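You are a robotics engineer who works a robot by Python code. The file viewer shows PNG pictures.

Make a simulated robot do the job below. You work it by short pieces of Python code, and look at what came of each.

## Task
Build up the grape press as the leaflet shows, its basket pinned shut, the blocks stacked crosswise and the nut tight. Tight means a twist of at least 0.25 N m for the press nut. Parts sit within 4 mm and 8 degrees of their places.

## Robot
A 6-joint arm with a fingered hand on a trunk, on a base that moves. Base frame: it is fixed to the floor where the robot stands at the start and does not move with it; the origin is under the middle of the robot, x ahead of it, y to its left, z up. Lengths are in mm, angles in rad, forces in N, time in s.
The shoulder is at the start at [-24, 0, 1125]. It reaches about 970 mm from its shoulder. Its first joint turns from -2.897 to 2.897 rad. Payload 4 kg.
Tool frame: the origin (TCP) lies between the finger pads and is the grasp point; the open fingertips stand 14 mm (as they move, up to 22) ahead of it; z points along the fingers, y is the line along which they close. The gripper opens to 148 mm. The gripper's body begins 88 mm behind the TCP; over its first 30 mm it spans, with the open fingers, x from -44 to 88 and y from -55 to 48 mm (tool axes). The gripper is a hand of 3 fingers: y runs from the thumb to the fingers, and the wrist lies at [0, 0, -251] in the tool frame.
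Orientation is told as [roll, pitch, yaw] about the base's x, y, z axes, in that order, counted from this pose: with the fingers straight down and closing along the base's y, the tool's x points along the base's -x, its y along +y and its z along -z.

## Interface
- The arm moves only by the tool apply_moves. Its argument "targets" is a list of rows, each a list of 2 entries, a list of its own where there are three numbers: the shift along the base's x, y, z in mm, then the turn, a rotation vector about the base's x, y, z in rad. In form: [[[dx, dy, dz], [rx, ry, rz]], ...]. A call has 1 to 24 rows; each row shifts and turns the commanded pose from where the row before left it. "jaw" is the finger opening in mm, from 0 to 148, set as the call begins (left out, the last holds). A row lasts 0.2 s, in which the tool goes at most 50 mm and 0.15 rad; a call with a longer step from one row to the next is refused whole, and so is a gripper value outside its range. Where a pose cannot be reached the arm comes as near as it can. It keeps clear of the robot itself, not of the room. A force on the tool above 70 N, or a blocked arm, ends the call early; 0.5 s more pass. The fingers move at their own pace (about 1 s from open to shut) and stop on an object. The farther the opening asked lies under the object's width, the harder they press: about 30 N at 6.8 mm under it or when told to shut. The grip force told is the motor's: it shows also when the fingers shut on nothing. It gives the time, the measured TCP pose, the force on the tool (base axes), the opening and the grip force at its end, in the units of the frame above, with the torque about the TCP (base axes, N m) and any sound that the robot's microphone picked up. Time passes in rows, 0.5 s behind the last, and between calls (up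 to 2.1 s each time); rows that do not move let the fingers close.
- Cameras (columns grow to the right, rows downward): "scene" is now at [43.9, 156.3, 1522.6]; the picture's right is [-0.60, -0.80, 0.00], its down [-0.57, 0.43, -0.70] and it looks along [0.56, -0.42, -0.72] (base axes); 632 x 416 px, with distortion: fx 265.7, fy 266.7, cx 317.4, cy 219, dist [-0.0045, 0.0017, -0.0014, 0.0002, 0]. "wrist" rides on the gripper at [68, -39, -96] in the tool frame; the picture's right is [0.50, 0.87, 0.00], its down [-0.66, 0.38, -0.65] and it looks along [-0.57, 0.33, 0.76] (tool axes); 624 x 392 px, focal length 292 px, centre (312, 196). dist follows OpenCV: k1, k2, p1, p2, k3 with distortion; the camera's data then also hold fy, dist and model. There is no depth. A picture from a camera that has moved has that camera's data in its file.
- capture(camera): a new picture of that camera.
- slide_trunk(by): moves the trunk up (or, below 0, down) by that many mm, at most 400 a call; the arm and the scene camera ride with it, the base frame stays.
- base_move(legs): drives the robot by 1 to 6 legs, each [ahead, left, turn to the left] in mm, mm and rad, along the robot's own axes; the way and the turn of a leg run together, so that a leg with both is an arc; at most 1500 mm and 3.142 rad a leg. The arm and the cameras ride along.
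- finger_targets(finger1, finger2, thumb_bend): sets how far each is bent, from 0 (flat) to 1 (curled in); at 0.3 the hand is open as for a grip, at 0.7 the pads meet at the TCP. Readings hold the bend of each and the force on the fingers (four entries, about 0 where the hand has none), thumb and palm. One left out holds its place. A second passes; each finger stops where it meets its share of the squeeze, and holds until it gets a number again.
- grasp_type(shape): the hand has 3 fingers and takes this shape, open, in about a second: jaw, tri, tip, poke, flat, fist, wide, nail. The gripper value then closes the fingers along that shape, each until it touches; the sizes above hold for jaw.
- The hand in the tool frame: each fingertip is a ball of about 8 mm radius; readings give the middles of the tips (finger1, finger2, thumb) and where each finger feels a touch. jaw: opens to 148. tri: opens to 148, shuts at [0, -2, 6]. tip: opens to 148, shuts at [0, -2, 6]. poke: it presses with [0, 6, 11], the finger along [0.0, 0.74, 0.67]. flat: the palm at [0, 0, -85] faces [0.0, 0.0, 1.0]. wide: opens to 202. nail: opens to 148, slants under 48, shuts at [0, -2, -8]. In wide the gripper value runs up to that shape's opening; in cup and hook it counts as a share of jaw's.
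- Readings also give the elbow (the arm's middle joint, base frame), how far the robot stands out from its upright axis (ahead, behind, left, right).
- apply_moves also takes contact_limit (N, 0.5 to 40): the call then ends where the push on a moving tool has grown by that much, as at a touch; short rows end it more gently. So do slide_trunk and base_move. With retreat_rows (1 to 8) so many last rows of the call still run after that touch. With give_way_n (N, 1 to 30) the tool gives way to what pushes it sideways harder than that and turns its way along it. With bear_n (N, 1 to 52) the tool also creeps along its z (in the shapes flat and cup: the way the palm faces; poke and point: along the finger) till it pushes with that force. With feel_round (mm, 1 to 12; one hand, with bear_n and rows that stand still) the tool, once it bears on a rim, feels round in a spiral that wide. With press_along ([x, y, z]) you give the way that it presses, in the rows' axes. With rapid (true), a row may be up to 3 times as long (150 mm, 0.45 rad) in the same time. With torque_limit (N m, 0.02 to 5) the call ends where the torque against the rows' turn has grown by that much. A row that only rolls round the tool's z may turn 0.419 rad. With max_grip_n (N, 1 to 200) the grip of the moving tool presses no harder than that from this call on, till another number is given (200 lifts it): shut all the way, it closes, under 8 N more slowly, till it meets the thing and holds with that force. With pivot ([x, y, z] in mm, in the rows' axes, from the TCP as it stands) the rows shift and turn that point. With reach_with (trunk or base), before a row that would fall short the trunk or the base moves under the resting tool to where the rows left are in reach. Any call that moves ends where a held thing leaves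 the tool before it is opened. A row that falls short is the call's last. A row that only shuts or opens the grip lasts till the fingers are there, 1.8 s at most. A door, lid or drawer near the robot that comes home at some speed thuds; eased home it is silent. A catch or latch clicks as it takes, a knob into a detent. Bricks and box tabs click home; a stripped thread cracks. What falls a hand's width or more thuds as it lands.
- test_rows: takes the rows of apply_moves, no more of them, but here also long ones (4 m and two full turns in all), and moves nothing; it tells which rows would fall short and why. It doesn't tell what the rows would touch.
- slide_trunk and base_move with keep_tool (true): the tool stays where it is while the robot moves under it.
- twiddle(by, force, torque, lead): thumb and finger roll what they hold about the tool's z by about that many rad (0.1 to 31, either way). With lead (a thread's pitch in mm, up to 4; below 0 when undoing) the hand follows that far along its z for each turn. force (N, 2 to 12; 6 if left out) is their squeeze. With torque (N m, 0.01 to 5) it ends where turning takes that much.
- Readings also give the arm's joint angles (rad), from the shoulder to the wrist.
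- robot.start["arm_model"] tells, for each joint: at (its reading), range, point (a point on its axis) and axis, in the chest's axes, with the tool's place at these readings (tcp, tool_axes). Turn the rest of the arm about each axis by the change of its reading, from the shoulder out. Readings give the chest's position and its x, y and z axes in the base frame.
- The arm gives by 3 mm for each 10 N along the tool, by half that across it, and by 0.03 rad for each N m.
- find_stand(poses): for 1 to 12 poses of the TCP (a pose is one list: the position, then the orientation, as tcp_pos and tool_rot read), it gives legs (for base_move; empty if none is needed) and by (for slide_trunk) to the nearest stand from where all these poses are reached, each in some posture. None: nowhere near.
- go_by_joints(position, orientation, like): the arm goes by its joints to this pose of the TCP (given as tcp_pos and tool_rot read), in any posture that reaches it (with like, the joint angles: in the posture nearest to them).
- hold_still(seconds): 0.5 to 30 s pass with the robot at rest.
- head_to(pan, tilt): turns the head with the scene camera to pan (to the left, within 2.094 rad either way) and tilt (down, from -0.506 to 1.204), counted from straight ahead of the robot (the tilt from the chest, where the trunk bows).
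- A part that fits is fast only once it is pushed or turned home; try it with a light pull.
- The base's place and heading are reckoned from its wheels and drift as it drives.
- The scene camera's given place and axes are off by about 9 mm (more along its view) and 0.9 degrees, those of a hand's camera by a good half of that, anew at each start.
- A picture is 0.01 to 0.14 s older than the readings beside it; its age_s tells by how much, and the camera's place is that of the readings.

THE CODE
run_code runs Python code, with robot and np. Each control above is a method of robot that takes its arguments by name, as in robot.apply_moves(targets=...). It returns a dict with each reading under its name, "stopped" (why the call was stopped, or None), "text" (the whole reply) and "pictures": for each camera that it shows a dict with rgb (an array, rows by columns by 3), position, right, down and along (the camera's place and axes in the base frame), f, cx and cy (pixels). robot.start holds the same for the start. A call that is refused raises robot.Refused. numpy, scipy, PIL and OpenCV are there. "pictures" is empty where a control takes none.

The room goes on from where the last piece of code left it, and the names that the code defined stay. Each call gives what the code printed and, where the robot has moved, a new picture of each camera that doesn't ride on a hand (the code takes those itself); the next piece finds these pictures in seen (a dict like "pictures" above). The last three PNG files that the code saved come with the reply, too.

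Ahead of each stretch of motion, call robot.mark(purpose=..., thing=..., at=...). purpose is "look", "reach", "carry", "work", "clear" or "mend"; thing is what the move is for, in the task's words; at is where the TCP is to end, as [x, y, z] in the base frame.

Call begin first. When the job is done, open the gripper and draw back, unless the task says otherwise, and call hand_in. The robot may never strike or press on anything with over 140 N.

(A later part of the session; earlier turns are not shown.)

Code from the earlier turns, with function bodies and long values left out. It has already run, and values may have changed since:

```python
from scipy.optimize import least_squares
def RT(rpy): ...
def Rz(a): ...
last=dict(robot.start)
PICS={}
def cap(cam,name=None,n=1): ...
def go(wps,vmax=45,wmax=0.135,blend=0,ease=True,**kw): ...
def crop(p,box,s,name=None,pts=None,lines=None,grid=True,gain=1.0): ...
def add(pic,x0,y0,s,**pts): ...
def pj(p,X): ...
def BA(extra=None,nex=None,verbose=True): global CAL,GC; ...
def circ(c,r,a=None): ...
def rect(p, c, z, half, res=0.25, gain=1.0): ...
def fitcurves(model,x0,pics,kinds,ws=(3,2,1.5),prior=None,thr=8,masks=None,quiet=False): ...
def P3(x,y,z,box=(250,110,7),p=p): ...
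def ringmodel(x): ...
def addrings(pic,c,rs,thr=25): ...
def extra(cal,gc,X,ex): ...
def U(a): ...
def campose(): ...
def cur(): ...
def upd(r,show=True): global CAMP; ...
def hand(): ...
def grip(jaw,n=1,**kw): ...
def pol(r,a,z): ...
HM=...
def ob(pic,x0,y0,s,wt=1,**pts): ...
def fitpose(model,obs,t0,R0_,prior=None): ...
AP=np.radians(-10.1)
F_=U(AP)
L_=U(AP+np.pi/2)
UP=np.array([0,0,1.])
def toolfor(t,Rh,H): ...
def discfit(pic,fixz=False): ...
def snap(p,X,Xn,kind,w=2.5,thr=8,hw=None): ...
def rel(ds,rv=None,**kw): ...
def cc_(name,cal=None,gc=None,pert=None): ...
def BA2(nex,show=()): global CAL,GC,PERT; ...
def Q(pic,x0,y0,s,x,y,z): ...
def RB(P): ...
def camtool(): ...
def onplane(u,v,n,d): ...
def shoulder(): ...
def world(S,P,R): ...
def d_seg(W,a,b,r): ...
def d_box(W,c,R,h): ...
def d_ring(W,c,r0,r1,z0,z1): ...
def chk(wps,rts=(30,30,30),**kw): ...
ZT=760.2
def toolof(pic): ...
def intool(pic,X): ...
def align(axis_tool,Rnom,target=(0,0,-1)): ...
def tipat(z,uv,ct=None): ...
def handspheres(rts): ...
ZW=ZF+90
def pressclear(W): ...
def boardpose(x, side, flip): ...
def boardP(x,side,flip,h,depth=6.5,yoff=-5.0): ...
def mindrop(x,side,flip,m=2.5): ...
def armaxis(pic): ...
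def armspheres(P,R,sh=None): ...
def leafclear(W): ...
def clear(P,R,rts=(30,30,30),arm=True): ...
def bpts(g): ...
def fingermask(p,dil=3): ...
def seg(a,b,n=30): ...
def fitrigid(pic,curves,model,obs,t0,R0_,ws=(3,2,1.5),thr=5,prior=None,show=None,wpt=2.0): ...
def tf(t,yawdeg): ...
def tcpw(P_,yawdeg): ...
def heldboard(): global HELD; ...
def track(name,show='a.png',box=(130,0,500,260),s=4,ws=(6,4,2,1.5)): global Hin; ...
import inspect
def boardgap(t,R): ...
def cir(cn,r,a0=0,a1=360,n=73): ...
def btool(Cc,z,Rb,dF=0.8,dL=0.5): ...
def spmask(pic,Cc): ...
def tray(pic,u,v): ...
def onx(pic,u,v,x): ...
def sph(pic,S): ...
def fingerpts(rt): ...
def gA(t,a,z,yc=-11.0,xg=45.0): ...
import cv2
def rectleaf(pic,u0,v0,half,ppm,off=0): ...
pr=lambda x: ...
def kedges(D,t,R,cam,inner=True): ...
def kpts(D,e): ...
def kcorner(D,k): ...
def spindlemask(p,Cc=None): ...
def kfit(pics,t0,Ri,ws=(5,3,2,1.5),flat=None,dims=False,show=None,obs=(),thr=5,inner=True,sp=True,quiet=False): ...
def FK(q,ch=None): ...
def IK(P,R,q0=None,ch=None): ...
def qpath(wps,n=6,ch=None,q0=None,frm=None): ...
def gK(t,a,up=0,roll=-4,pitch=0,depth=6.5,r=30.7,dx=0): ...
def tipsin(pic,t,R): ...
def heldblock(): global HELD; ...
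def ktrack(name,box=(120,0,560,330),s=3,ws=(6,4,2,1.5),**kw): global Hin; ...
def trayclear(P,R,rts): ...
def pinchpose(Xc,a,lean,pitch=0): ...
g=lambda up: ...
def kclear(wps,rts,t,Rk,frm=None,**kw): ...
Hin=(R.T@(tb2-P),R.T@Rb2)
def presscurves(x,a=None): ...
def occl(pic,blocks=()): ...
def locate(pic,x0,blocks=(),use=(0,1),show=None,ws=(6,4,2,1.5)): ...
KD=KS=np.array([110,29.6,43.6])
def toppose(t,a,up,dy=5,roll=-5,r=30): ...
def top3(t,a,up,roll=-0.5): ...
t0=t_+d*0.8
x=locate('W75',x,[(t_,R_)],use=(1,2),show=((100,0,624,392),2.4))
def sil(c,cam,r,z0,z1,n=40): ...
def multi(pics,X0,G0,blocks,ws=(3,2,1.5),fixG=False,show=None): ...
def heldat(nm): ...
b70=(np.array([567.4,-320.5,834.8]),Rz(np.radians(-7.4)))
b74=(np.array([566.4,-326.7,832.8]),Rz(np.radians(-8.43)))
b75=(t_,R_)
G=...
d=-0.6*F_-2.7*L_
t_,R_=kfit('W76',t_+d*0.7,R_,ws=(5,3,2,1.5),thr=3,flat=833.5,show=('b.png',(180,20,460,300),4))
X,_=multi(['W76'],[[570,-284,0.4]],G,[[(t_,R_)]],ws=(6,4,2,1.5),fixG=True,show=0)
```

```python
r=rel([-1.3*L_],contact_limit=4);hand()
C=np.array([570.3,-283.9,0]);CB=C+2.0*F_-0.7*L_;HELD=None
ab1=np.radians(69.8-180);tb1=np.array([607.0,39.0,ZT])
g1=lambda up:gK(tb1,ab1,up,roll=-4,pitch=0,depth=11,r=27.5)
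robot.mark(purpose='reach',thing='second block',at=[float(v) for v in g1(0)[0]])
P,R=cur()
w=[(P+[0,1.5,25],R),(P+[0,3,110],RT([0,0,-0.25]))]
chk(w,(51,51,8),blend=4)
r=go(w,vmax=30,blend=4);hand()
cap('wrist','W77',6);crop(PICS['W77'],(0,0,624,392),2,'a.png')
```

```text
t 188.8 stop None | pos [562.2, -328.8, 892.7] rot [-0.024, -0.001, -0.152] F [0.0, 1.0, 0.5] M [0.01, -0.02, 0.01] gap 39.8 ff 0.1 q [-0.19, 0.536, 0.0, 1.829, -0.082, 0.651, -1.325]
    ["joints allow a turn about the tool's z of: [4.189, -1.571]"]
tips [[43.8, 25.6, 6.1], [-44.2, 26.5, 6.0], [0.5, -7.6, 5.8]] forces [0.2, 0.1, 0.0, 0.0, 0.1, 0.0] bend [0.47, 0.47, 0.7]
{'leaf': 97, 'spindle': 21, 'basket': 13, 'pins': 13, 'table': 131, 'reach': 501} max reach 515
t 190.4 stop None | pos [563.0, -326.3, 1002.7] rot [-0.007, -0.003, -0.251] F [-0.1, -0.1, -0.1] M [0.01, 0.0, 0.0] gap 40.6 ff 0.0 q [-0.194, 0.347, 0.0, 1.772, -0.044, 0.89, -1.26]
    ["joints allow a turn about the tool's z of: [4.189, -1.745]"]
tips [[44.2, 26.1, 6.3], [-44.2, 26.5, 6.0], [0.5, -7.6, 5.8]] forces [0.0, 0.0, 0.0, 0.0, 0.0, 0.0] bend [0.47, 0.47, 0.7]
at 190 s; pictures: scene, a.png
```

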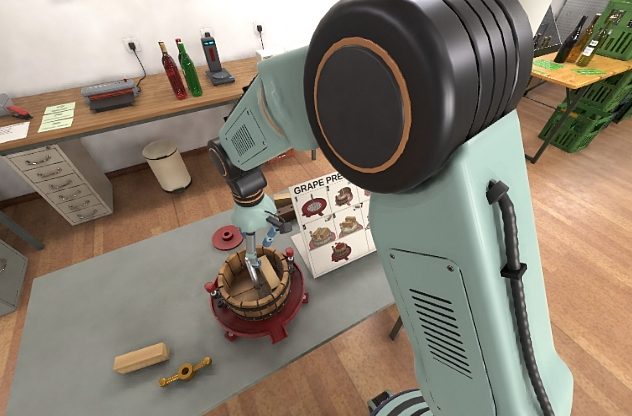

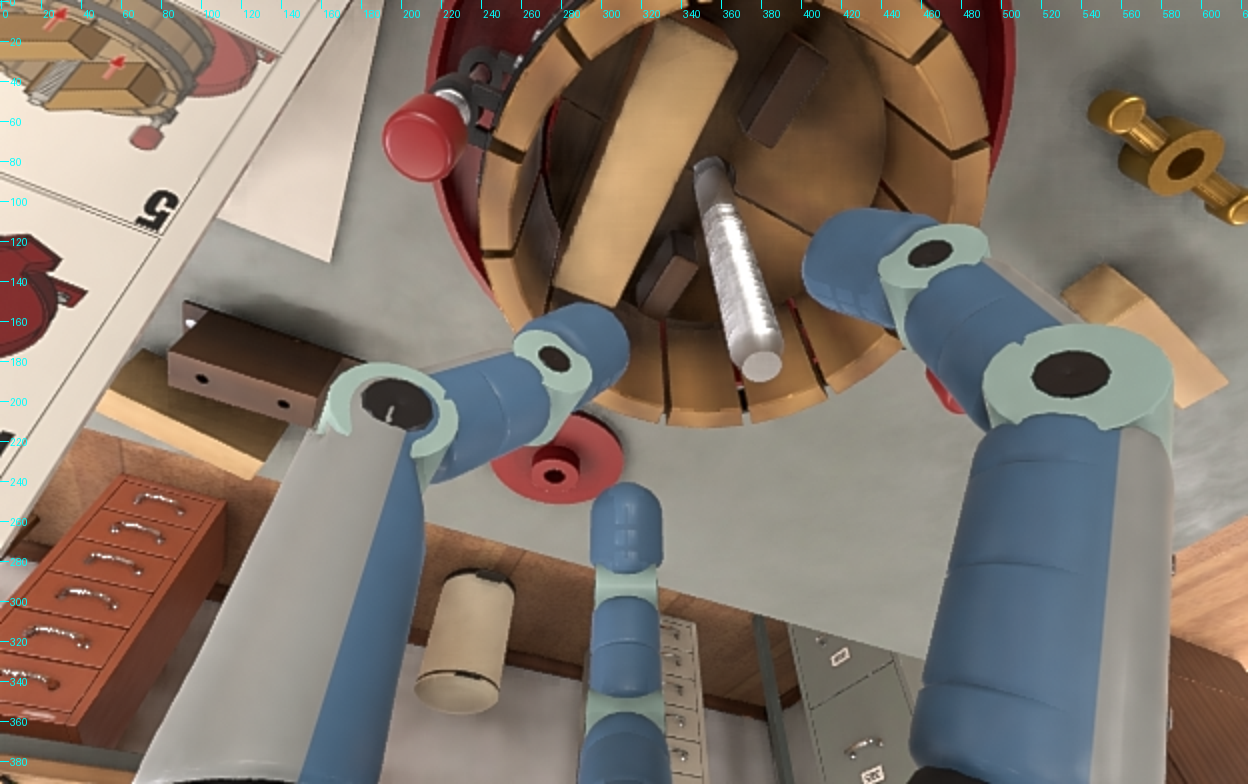

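```python
tk1,Rk1=kfit('W77',C+1*F_-38.6*L_+834.3*UP,Rz(np.radians(-8.3)),ws=(4,3,2,1.5),thr=3,flat=834.3,show=('b.png',(260,0,400,170),6))
X,G2=multi(['W77'],[[570.3,-283.9,0.4]],G,[[(tk1,Rk1)]],ws=(5,3,2,1.5),fixG=False)
print(((tk1-X[0])@np.c_[F_,L_,UP]).round(1))
c=cc_('W77');cb=X[0]+(ZW)*UP
gp=[cb+s*(HM[k][0]*F_+HM[k][1]*L_) for s in (1,-1) for k in ('g1','g2','g3','g4','g5','g6','i1','i2','i3','i4','i5','i6')]
crop(PICS['W77'],(225,0,505,230),5,'a.png',gain=1.3,pts=pj(c,np.array(gp)))
```

```text
block [ 565.8 -323.3  833.2] rpy [-0.0, 0.0, -8.04]  n 149 med 0.19
[('W77', [569.96, -285.23, 3.0], {0: 121, 1: 27, 2: 27, 3: 34, 4: 14, 5: 9, 6: 50, 7: 40})] [-2.32, -1.86, -2.12, 0.07, 122.86, 843.21, 7.82, 7.79] 0.17
[  2.5 -38.2 830.2]
at 190 s; pictures: b.png, a.png
```

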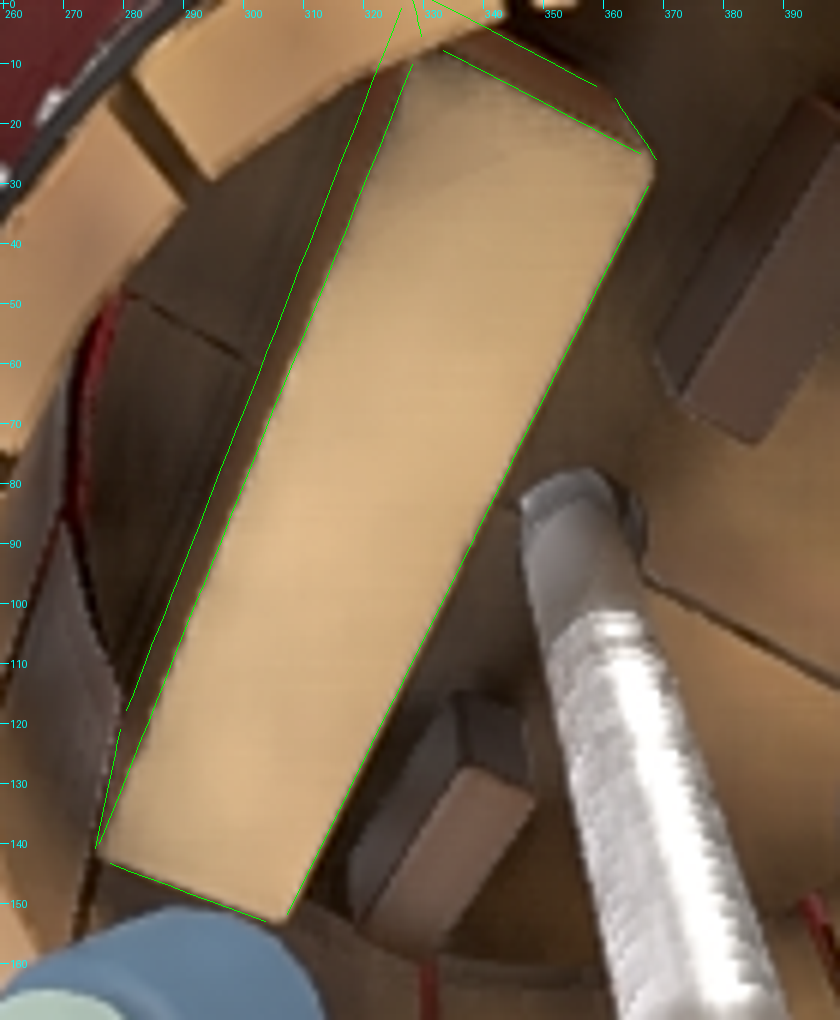

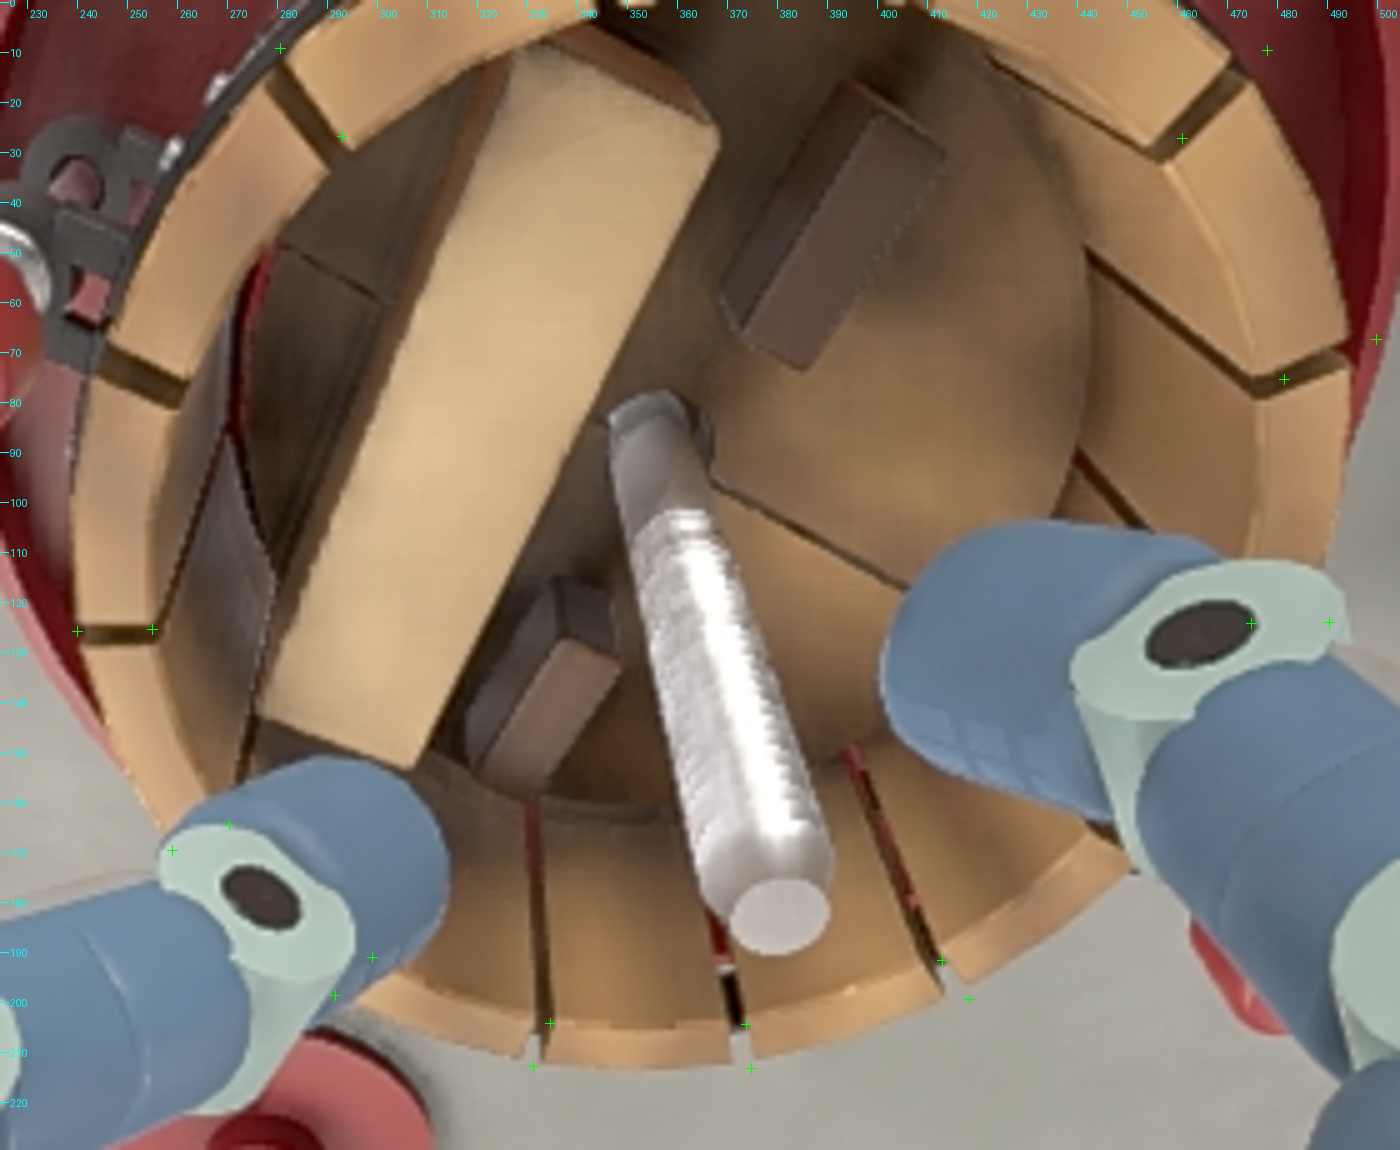

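```python
xs_=fitcurves(lambda x:[circ([x[0],x[1],970.2],x[2])],[571,-283,5.45],['W77'],['e'],ws=(5,3,2,1.5),thr=4);Cp=np.r_[xs_[:2],0]
FL=np.c_[F_,L_]
print('block',((tk1-Cp)@FL).round(1))
pts=dict(fi1=(337,162),fg1=(277,73),fi5=(1161,156),fg5=(1241,72),fi6=(1259,387),fg6=(1347,353),bi1=(160,634),bg1=(77,634),bi3=(544,1022),bi5=(945,970),bg4=(742,1060),bg3=(533,1057),bg5=(955,990),sri=(187,394),sro=(100,357))
def gapnom(k):
    if k[0]=='s': return np.array([0,-80.8 if k[2]=='i' else -91.6])
    h=HM[k[1:]][:2].copy()
    if k[0]=='f': h[0]*=-1
    return h
for k,p in pts.items(): print(k,(((Q('W77',225,0,5,*p,ZW)-Cp)@FL)-gapnom(k)).round(1),end='; ')
print()
X,_=multi(['W77'],[[Cp[0],Cp[1],0.2]],np.array([-1.8,-1.2,-0.8,1.0,134,820,8,7.8]),[[(tk1,Rk1)]],ws=(3,2,1.5),fixG=True)
for k,(u,v) in dict(hB_NR=(743,337),hB_NL=(805,372),hB_FL=(948,155),hA_NR=(566,638),hA_NL=(622,665)).items(): print(k,((Q('W77',225,0,5,u,v,861.2)-Cp)@FL).round(1),end='; ')
```

```text
fit [571.84, -283.87, 5.53] n 121 med 0.10
block [  0.9 -39.9]
fi1 [ 1.8 -1.1]; fg1 [ 1.3 -1.2]; fi5 [-14.5 -33.6]; fg5 [-16.4 -38.2]; fi6 [-27.  -24.5]; fg6 [-30.2 -27.4]; bi1 [ 0.2 -0.4]; bg1 [ 0.6 -1.7]; bi3 [ 0.9 34.1]; bi5 [-26.2  24.7]; bg4 [-18.   34.4]; bg3 [-1.3 38.7]; bg5 [-32.1  22.5]; sri [ 0.5 -0.2]; sro [ 1.  -1.4]; 
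[('W77', [571.35, -284.23, 0.93], {0: 121, 1: 18, 2: 25, 3: 25, 4: 14, 5: 9, 6: 50, 7: 36})] [-1.8, -1.2, -0.8, 1.0, 134.0, 820.0, 8.0, 7.8] 0.18
hB_NR [-31.   -5.9]; hB_NL [-30.8   5.9]; hB_FL [-65.2   6.9]; hA_NR [26.4 -5.9]; hA_NL [26.6  5.9];
at 190 s; pictures: none, as the robot has not moved
```

```python
C=np.array([571.2,-284.0,0]);CB=C+1.0*F_-1.0*L_
cap('scene','S32',4);tb1,Rb1=kfit('S32',tb1,Rz(ab1),ws=(3,2,1.5),flat=ZT,sp=False);tb1[2]=ZT
w=[(np.array([590,-170,1000.]),RT([0,0,-0.85])),(g1(75)[0]+[0,-25,20],RT([-0.05,0,-1.65])),g1(50)]
chk(w,(51,51,43),blend=14);qpath(w)
r=go(w,vmax=42,blend=14,jaw=70,max_grip_n=22);hand()
cap('wrist','W78',5)
tb1,Rb1=kfit('W78',tb1,Rz(ab1),ws=(10,8,5,3,2,1.5),flat=ZT,show=('a.png',(0,0,624,392),2),sp=False);tipsin('W78',tb1,Rb1)
```

```text
block [607.5  38.8 759.5] rpy [0.0, -0.0, -110.58]  n 175 med 0.16
{'leaf': 129, 'spindle': 20, 'basket': 72, 'pins': 49, 'table': 70, 'reach': 519} max reach 675
[ 590. -170. 1000.] [-0.48, 0.49, 0.0, 1.56, -0.07, 0.98, -0.36] 0.0
[612.  12. 892.] [-0.72, 0.94, 0.0, 1.06, -0.07, 1.09, 0.67] 0.0
[612.  37. 847.] [-0.74, 1.06, 0.0, 0.95, -0.04, 1.07, 0.95] 0.0
t 193.9 stop None | pos [609.9, 37.5, 847.2] rot [-0.063, -0.004, -1.923] F [0.3, -0.2, 0.2] M [0.01, 0.01, 0.03] gap 70.0 ff 0.2 q [-0.74, 1.052, 0.0, 0.963, -0.045, 1.07, 0.955]
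    ["joints allow a turn about the tool's z of: [1.92, -3.84]"]
tips [[36.9, 21.8, 6.4], [-37.0, 22.0, 6.9], [0.4, -42.9, 6.2]] forces [0.0, 0.1, 0.0, 0.1, 0.0, 0.1] bend [0.51, 0.51, 0.51]
block [607.7  36.4 759.8] rpy [-0.0, 0.0, -110.09]  n 176 med 0.16
tips in part [[-37.4, 26.8, 80.3], [36.5, 26.6, 80.0], [-1.2, -37.9, 84.8]]
at 194 s; pictures: scene, a.png
```

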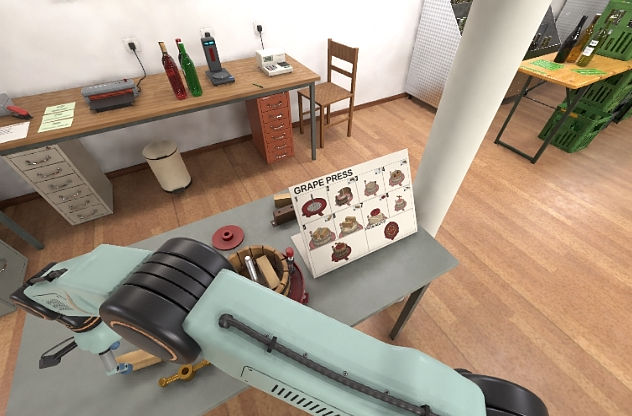

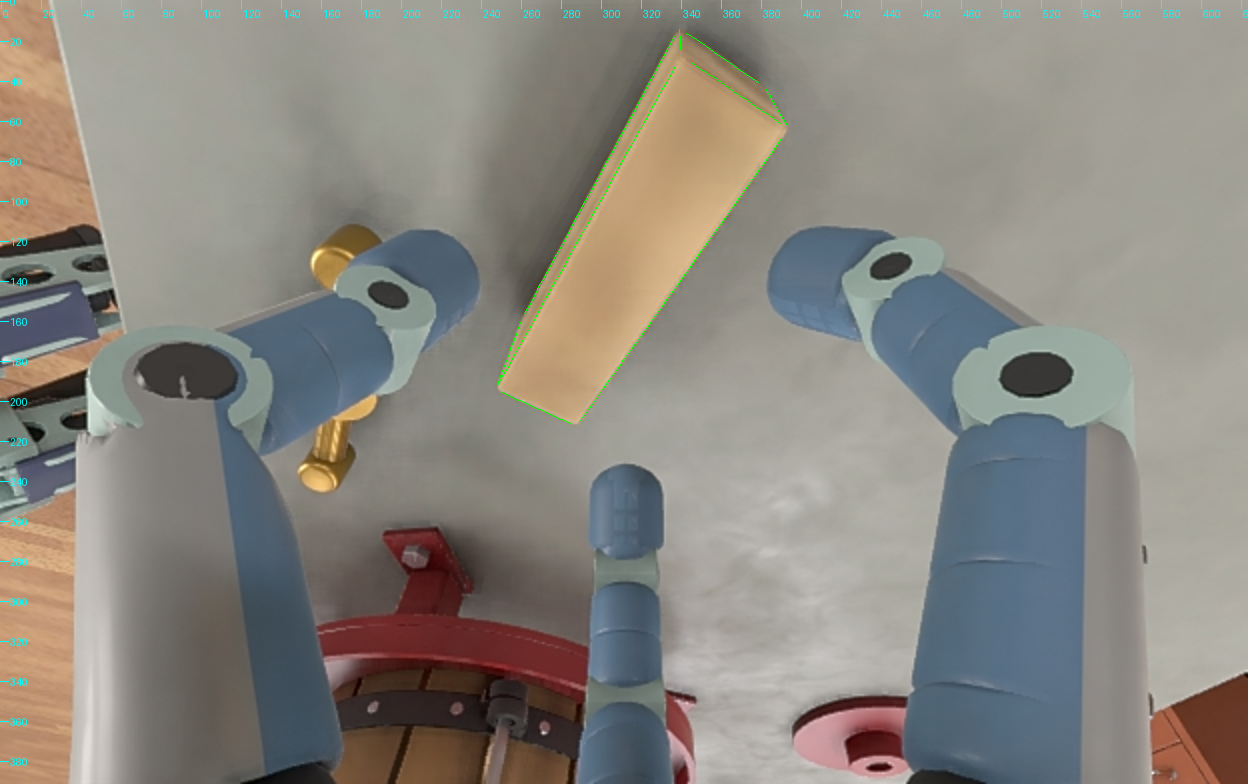

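```python
ab1=np.arctan2(Rb1[1,0],Rb1[0,0]);tb1[2]=ZT
r=go([g1(0)],vmax=20)
r=upd(robot.finger_targets(finger1=0.59,finger2=0.59,thumb_bend=0.76));hand()
cap('wrist','W79',5)
tb1,Rb1=kfit('W79',tb1,Rb1,ws=(8,5,3,2,1.5),sp=False,show=('a.png',(120,0,560,330),3));tipsin('W79',tb1,Rb1);P,R=toolof('W79');Hin=(R.T@(tb1-P),R.T@Rb1)
tgt=C+39.0*L_+0.5*F_;Rk=Rz(AP+np.pi)
if last['finger forces'][4]>5:
    robot.mark(purpose='carry',thing='second block',at=[float(v) for v in toolfor(tgt+855*UP,Rk,Hin)[0]])
    r=rel([4*UP,8*UP,4*UP]);hand()
    t_,R_=ktrack('W80',sp=False)
```

```text
t 195.3 stop None | pos [610.6, 37.5, 796.2] rot [-0.073, 0.007, -1.923] F [0.4, -0.5, -0.7] M [-0.01, 0.01, 0.0] gap 70.0 ff 0.1 q [-0.728, 1.136, 0.0, 0.942, -0.033, 1.002, 0.937]
    ["joints allow a turn about the tool's z of: [1.92, -3.84]"]
t 196.6 stop None | pos [611.8, 36.7, 799.1] rot [-0.071, 0.008, -1.923] F [1.6, -0.5, 3.5] M [0.03, 0.02, 0.02] gap 32.4 ff 17.0 q [-0.728, 1.133, 0.0, 0.944, -0.031, 1.0, 0.935]
    ['mean force: [-0.09, 0.03, 1.05]', 'touch: [[24.6, 10.9, 8.2], [-24.7, 11.8, 7.6], [0.2, -20.1, 9.1]]']
tips [[24.6, 17.9, 7.7], [-25.7, 16.9, 7.8], [0.1, -24.1, 10.0]] forces [8.5, 8.9, 0.0, 0.0, 16.4, 0.1] bend [0.58, 0.58, 0.65]
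block [607.8  36.5 760.5] rpy [-0.02, 0.19, -109.62]  n 137 med 0.17
tips in part [[-24.5, 22.0, 29.9], [25.8, 20.4, 29.5], [-0.5, -20.4, 30.4]]
t 197.5 stop None | pos [609.7, 36.7, 812.5] rot [-0.071, 0.007, -1.923] F [0.0, 0.7, -1.0] M [0.0, 0.0, -0.04] gap 32.5 ff 17.5 q [-0.731, 1.105, 0.0, 0.956, -0.033, 1.018, 0.939]
    ['touch: [[25.3, 9.8, 8.7], [-26.1, 10.0, 9.1], [0.2, -19.6, 9.7]]', "joints allow a turn about the tool's z of: [1.92, -3.84]"]
tips [[25.4, 14.6, 6.6], [-24.8, 15.2, 6.7], [0.3, -25.2, 9.9]] forces [8.6, 9.1, 0.0, 0.0, 17.7, 0.0] bend [0.58, 0.58, 0.65]
block [608.1  36.2 775.1] rpy [2.7, 0.18, -109.61]  n 132 med 0.18
in hand [-0.3 -2.  39.2] change [ 0.1 -0.3  0.3] [-2.8  0.1  0.1]
tips in part [[-25.4, 20.6, 30.5], [24.8, 20.6, 30.1], [-0.7, -19.6, 31.8]]
at 198 s; pictures: scene, a.png
```

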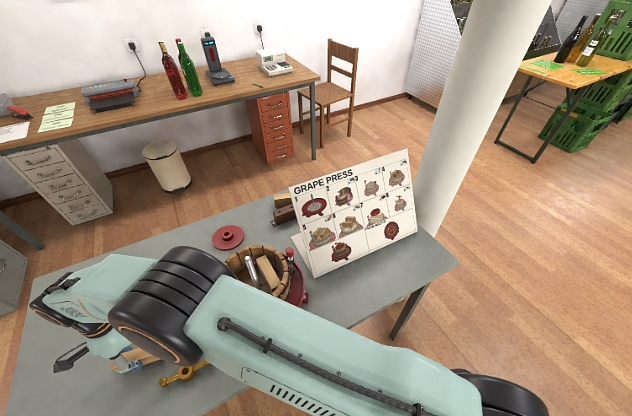

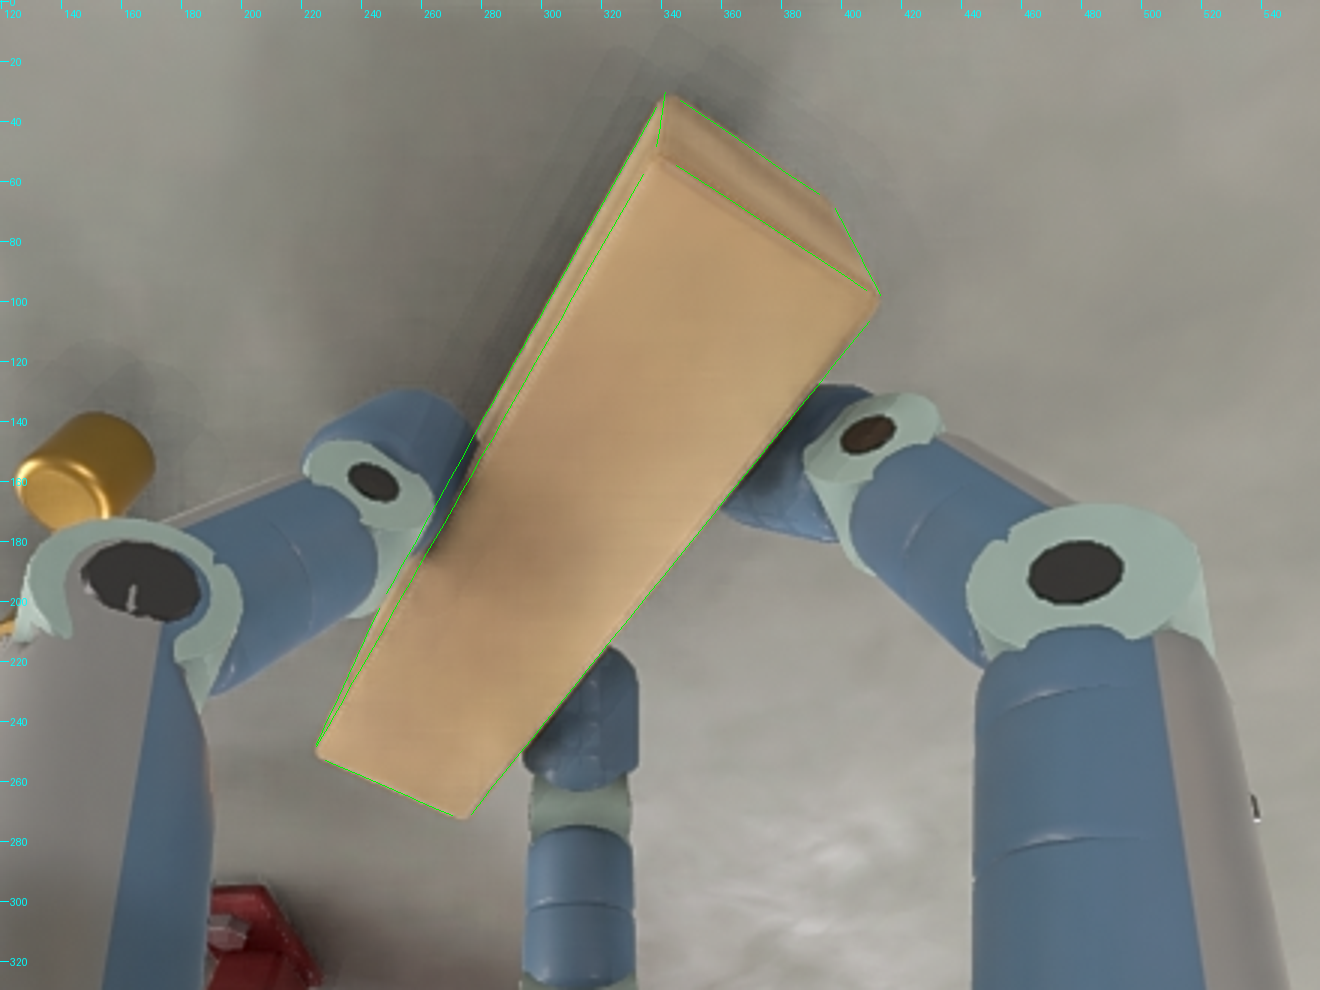

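```python
heldblock();rts=(29,29,25)
wps=[toolfor(np.array([606,10,850.]),Rz(np.radians(-118)),Hin),toolfor(np.array([592,-110,950.]),Rz(np.radians(-160)),Hin),toolfor(tgt+16*L_+958*UP,Rk,Hin),toolfor(tgt+1*L_+908*UP,Rk,Hin)]
chk(wps,rts,blend=14);qpath(wps)
r=go(wps,vmax=36,blend=14);hand()
t_,R_=ktrack('W81',box=(0,0,624,392),s=2)
```

```text
{'leaf': 166, 'spindle': 15, 'basket': 9, 'pins': 25, 'table': 27, 'reach': 516} max reach 671
[612.   7. 889.] [-0.69, 0.95, 0.0, 1.05, 0.02, 1.1, 1.01] 0.0
[ 594. -116.  989.] [-0.52, 0.56, 0.0, 1.48, 0.06, 0.99, 1.55] 0.0
[ 580. -236.  997.] [-0.31, 0.4, 0.0, 1.71, 0.09, 0.86, 1.84] 0.0
[ 578. -251.  947.] [-0.28, 0.47, 0.0, 1.77, 0.11, 0.74, 1.79] 0.0
t 201.1 stop None | pos [577.0, -250.4, 947.3] rot [-0.119, 0.001, 2.962] F [0.3, -0.1, -1.2] M [-0.02, -0.02, 0.01] gap 32.4 ff 17.9 q [-0.279, 0.466, 0.0, 1.77, 0.113, 0.745, 1.785]
    ['touch: [[24.6, 9.9, 8.8], [-25.7, 9.6, 9.2], [0.4, -20.8, 10.0]]', "joints allow a turn about the tool's z of: [1.222, -4.712]"]
tips [[25.4, 14.6, 6.6], [-24.8, 15.2, 6.7], [0.3, -25.2, 9.9]] forces [8.6, 9.1, 0.1, 0.1, 17.6, 0.0] bend [0.58, 0.58, 0.65]
block [ 577.6 -245.4  907.6] rpy [0.09, 0.13, 170.27]  n 120 med 0.19
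in hand [ 0.1 -2.1 38.8] change [ 0.4 -0.1 -0.4] [-0.1  0.3 -0.1]
tips in part [[-25.1, 20.8, 29.9], [25.1, 20.8, 29.8], [-0.4, -19.4, 31.5]]
at 201 s; pictures: scene, a.png
```

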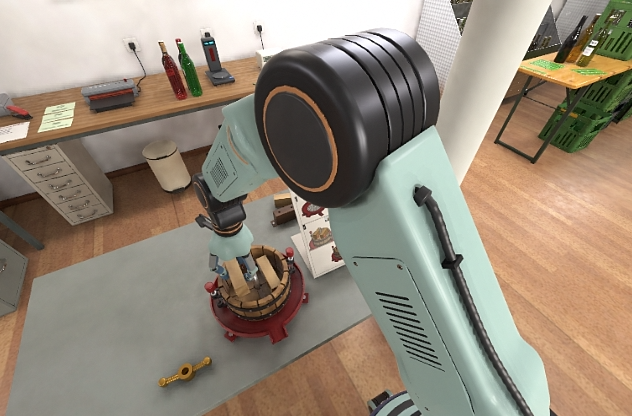

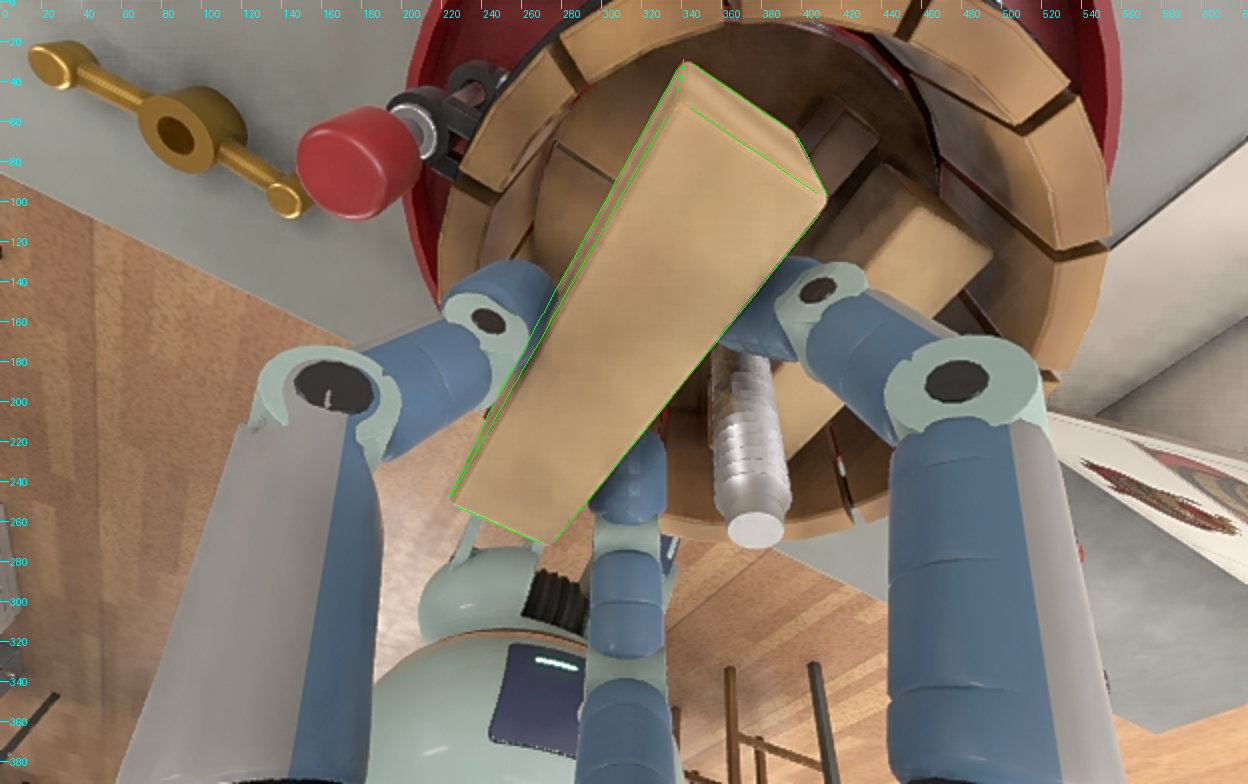

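```python
src=inspect.getsource(multi).replace('x[2:3*n:3]*0.3','x[2:3*n:3]*2.0');exec(src)
h68=(np.array([565.,-324.8,906.9]),Rz(np.radians(-9.86)))
X,G=multi(['W68','W77','W81'],[[571,-283.5,0.3],[571.5,-284,0.3],[571,-284,0]],np.array([-1.8,-1.2,-1.2,0.6,134,820,8,7.8]),[[h68],[(tk1,Rk1)],[(t_,R_),(tk1,Rk1)]],ws=(6,4,3,2,1.5),show=2)
xs_=fitcurves(lambda x:[circ([x[0],x[1],970.2],x[2])],[X[2][0],X[2][1],5.45],['W81'],['e'],ws=(3,2,1.5),thr=4)
print('held',((t_-X[2])@FL).round(1),((t_-np.r_[xs_[:2],0])@FL).round(1),'block1',((tk1-X[1])@FL).round(1))
for k,(u,v) in dict(pmt=(993,252),ppt=(916,207)).items(): print(k,((Q('W81',0,0,2,u,v,877.2)-X[2])@FL).round(1),((Rk1@kcorner(KS,k)+tk1-X[1])@FL).round(1))
```

```text
[('W68', [571.09, -283.51, 0.32], {0: 105, 1: 27, 2: 14, 3: 20, 6: 24, 7: 18}), ('W77', [571.72, -283.94, 0.37], {0: 121, 1: 18, 2: 30, 3: 38, 4: 14, 5: 9, 6: 50, 7: 39}), ('W81', [571.15, -284.19, 0.44], {0: 121, 1: 14, 2: 16, 3: 19, 6: 2})] [-2.1, -1.34, -1.93, -0.61, 132.29, 824.12, 8.01, 7.93] 0.13
fit [570.9, -284.35, 5.52] n 121 med 0.10
held [-0.5 39.3] [-0.2 39.5] block1 [  1.  -39.8]
pmt [ 55.1 -51.9] [ 56.5 -52.6]
ppt [ 53.3 -23.8] [ 55.5 -23. ]
at 201 s; pictures: a.png
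```

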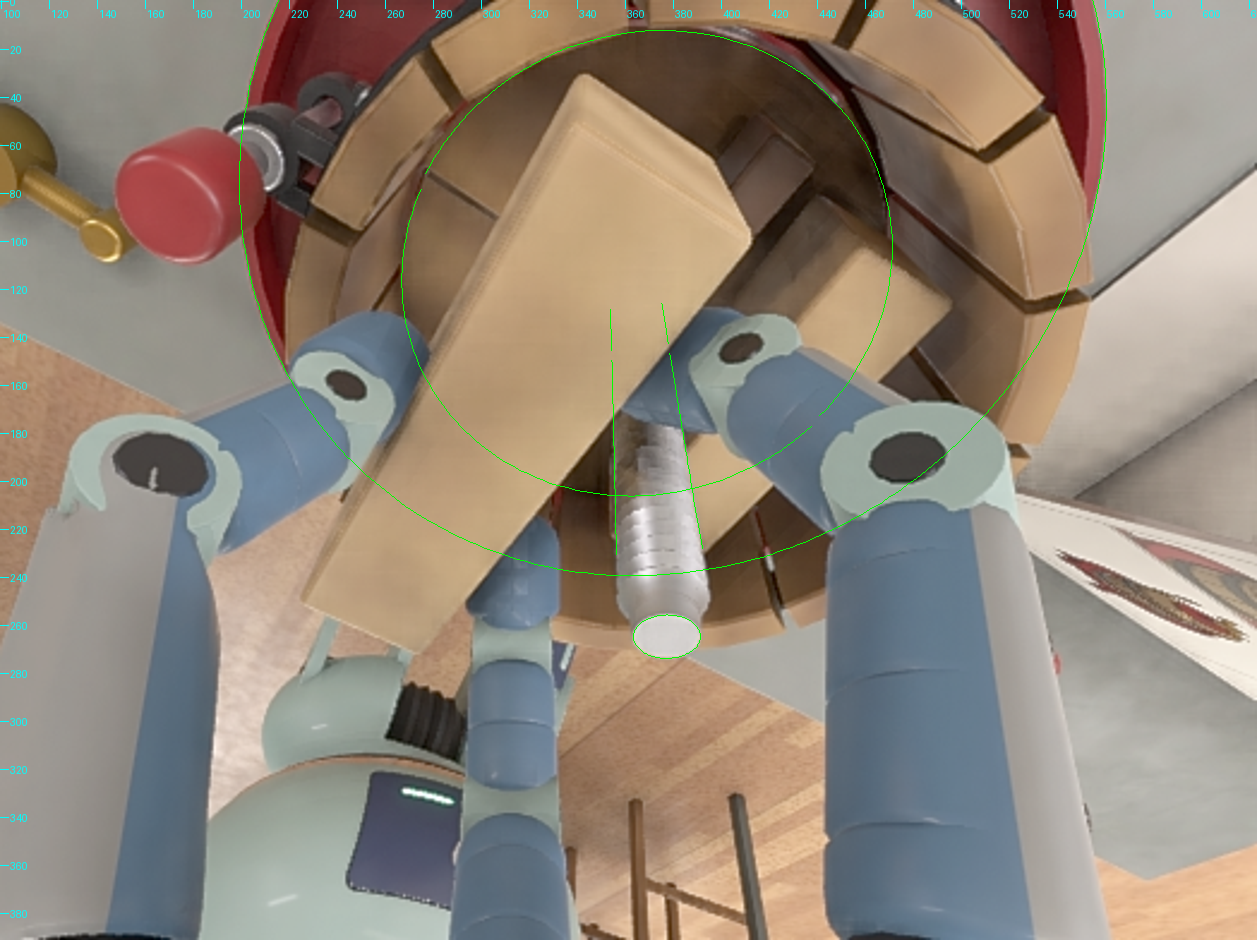

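```python
Cp=np.array([571.0,-284.3,0]);Rb=Rz(AP+np.pi)
tg=Cp+38.2*L_+0.9*F_
wps=[toolfor(tg+904*UP,Rb,Hin),toolfor(tg+855.0*UP,Rb,Hin)]
HB=HELD;HELD=None;print({k:round(float(v),1) for k,v in clear(*wps[-1],(33,33,29),arm=False).items()});HELD=HB
r=go(wps,vmax=5.2,wmax=0.04,contact_limit=2.0);hand()
t_,R_=ktrack('W82',box=(0,0,624,392),s=2)
X,_=multi(['W82'],[[571,-284.3,0.3]],G,[[(t_,R_),(tk1,Rk1)]],ws=(6,4,2,1.5),fixG=True,show=0)
print(((t_-X[0])@np.c_[F_,L_,UP]).round(1))
```

```text
{'leaf': 156.9, 'spindle': 4.2, 'basket': 2.5, 'pins': 9.3, 'table': 116.1, 'reach': 511.4}
t 204.0 stop None | pos [575.7, -250.9, 893.5] rot [-0.119, 0.0, 2.954] F [0.4, -0.3, -1.3] M [0.01, 0.01, 0.0] gap 32.4 ff 17.3 q [-0.274, 0.562, 0.0, 1.785, 0.129, 0.635, 1.768]
    ['touch: [[25.6, 9.3, 9.3], [-24.9, 9.7, 9.2], [0.4, -21.1, 9.8]]', "joints allow a turn about the tool's z of: [1.222, -4.712]"]
tips [[25.4, 14.6, 6.6], [-24.8, 15.2, 6.7], [0.3, -25.2, 9.9]] forces [8.7, 9.1, 0.0, 0.0, 17.7, 0.0] bend [0.58, 0.58, 0.65]
block [ 578.6 -245.8  854. ] rpy [0.11, 0.05, 169.86]  n 123 med 0.15
in hand [ 0.1 -2.2 38.8] change [-0.  -0.1 -0. ] [ 0.  -0.1 -0. ]
tips in part [[-25.0, 20.8, 29.9], [25.2, 20.8, 29.7], [-0.4, -19.4, 31.4]]
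[('W82', [571.27, -283.59, -0.24], {1: 8, 2: 11, 3: 13, 4: 1, 5: 2, 6: 24, 7: 9})] [-2.1, -1.33, -1.93, -0.61, 132.29, 824.12, 8.01, 7.93] 0.25
[  0.6  38.5 854.3]
at 204 s; pictures: scene, a.png
```

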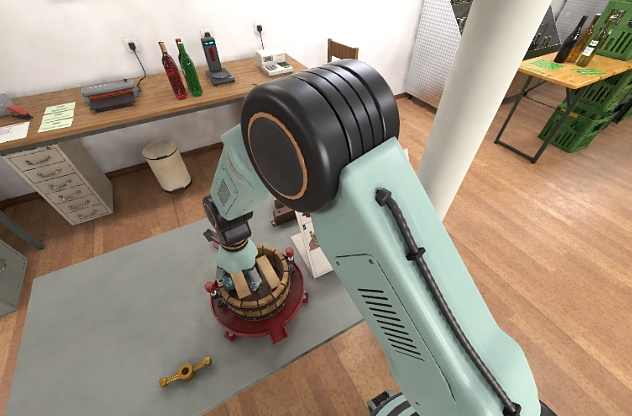

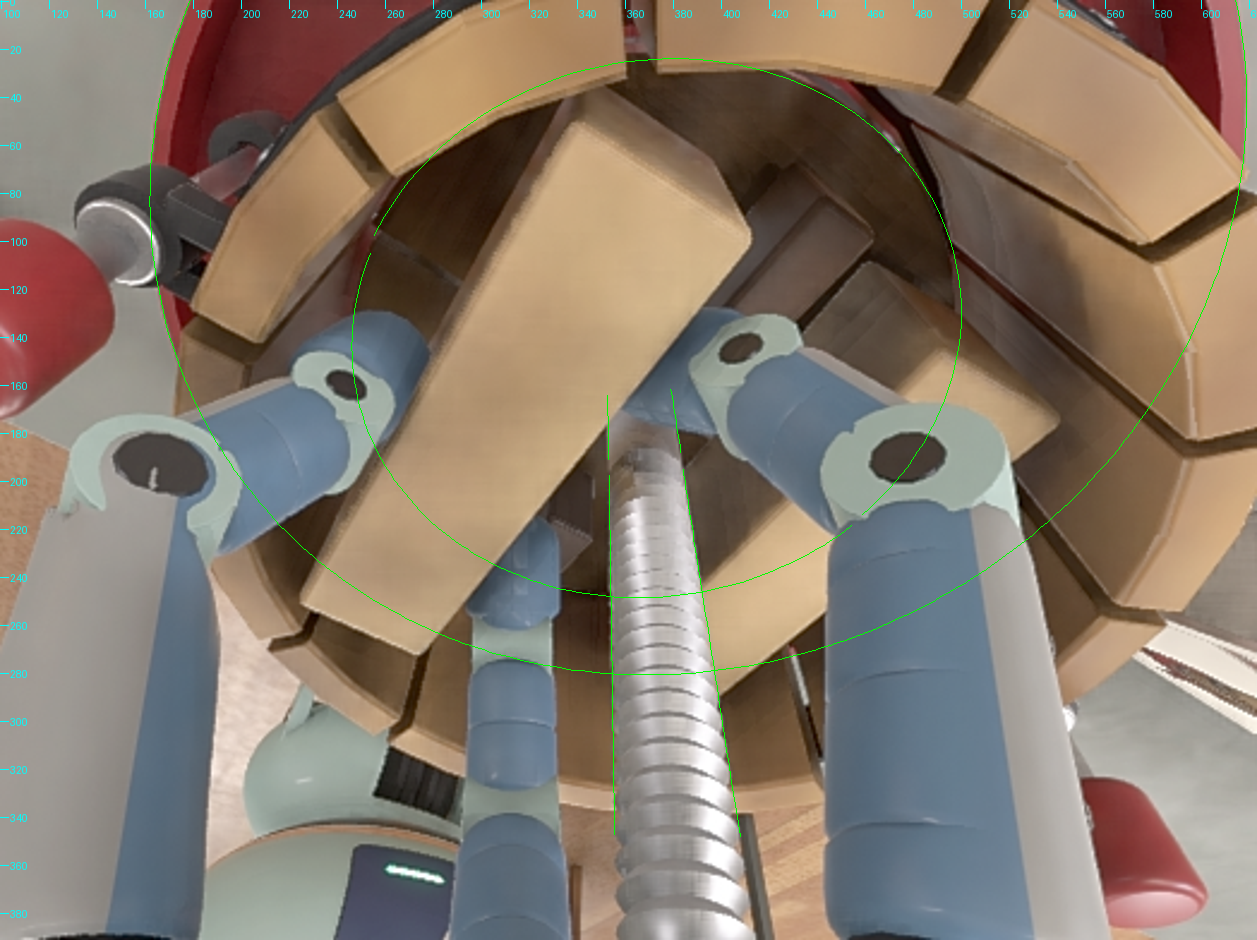

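```python
r=rel([-0.6*UP,-0.6*UP,0*UP],max_grip_n=6);hand()
t_,R_=ktrack('W83',box=(120,0,560,330),s=3,ws=(8,6,4,2,1.5))
X,_=multi(['W83'],X,G,[[(t_,R_),(tk1,Rk1)]],ws=(6,4,2,1.5),fixG=True)
print('bottom',((t_-X[0])@np.c_[F_,L_,UP]).round(1),'centre',((t_+R_@[0,0,21.8]-X[0])@FL).round(1))
```

```text
t 204.8 stop None | pos [575.8, -250.9, 893.4] rot [-0.119, 0.001, 2.954] F [0.2, 0.6, -1.4] M [0.0, -0.01, 0.04] gap 33.4 ff 7.0 q [-0.274, 0.562, 0.0, 1.785, 0.129, 0.634, 1.766]
    ['touch: [[25.0, 13.7, 7.3], [-25.3, 12.5, 7.2], [0.0, -17.8, 9.1]]', "joints allow a turn about the tool's z of: [1.222, -4.712]"]
tips [[24.5, 19.1, 5.8], [-25.5, 18.7, 5.9], [0.1, -22.6, 10.5]] forces [3.3, 3.6, 0.1, 0.0, 7.0, 0.0] bend [0.57, 0.57, 0.66]
block [ 578.3 -248.2  854. ] rpy [-1.08, 0.31, 169.56]  n 120 med 0.14
in hand [ 0.1  0.2 38.3] change [ 0.   2.4 -0.4] [1.2 0.2 0.3]
tips in part [[-24.3, 22.2, 30.4], [25.7, 21.4, 30.5], [-0.2, -19.9, 30.0]]
[('W83', [571.14, -283.66, 0.02], {1: 5, 2: 8, 3: 13, 5: 1, 6: 26, 7: 10})] [-2.1, -1.33, -1.93, -0.61, 132.29, 824.12, 8.01, 7.93] 0.19
bottom [  0.8  36.2 854. ] centre [ 0.7 35.8]
at 205 s; pictures: scene, a.png
```

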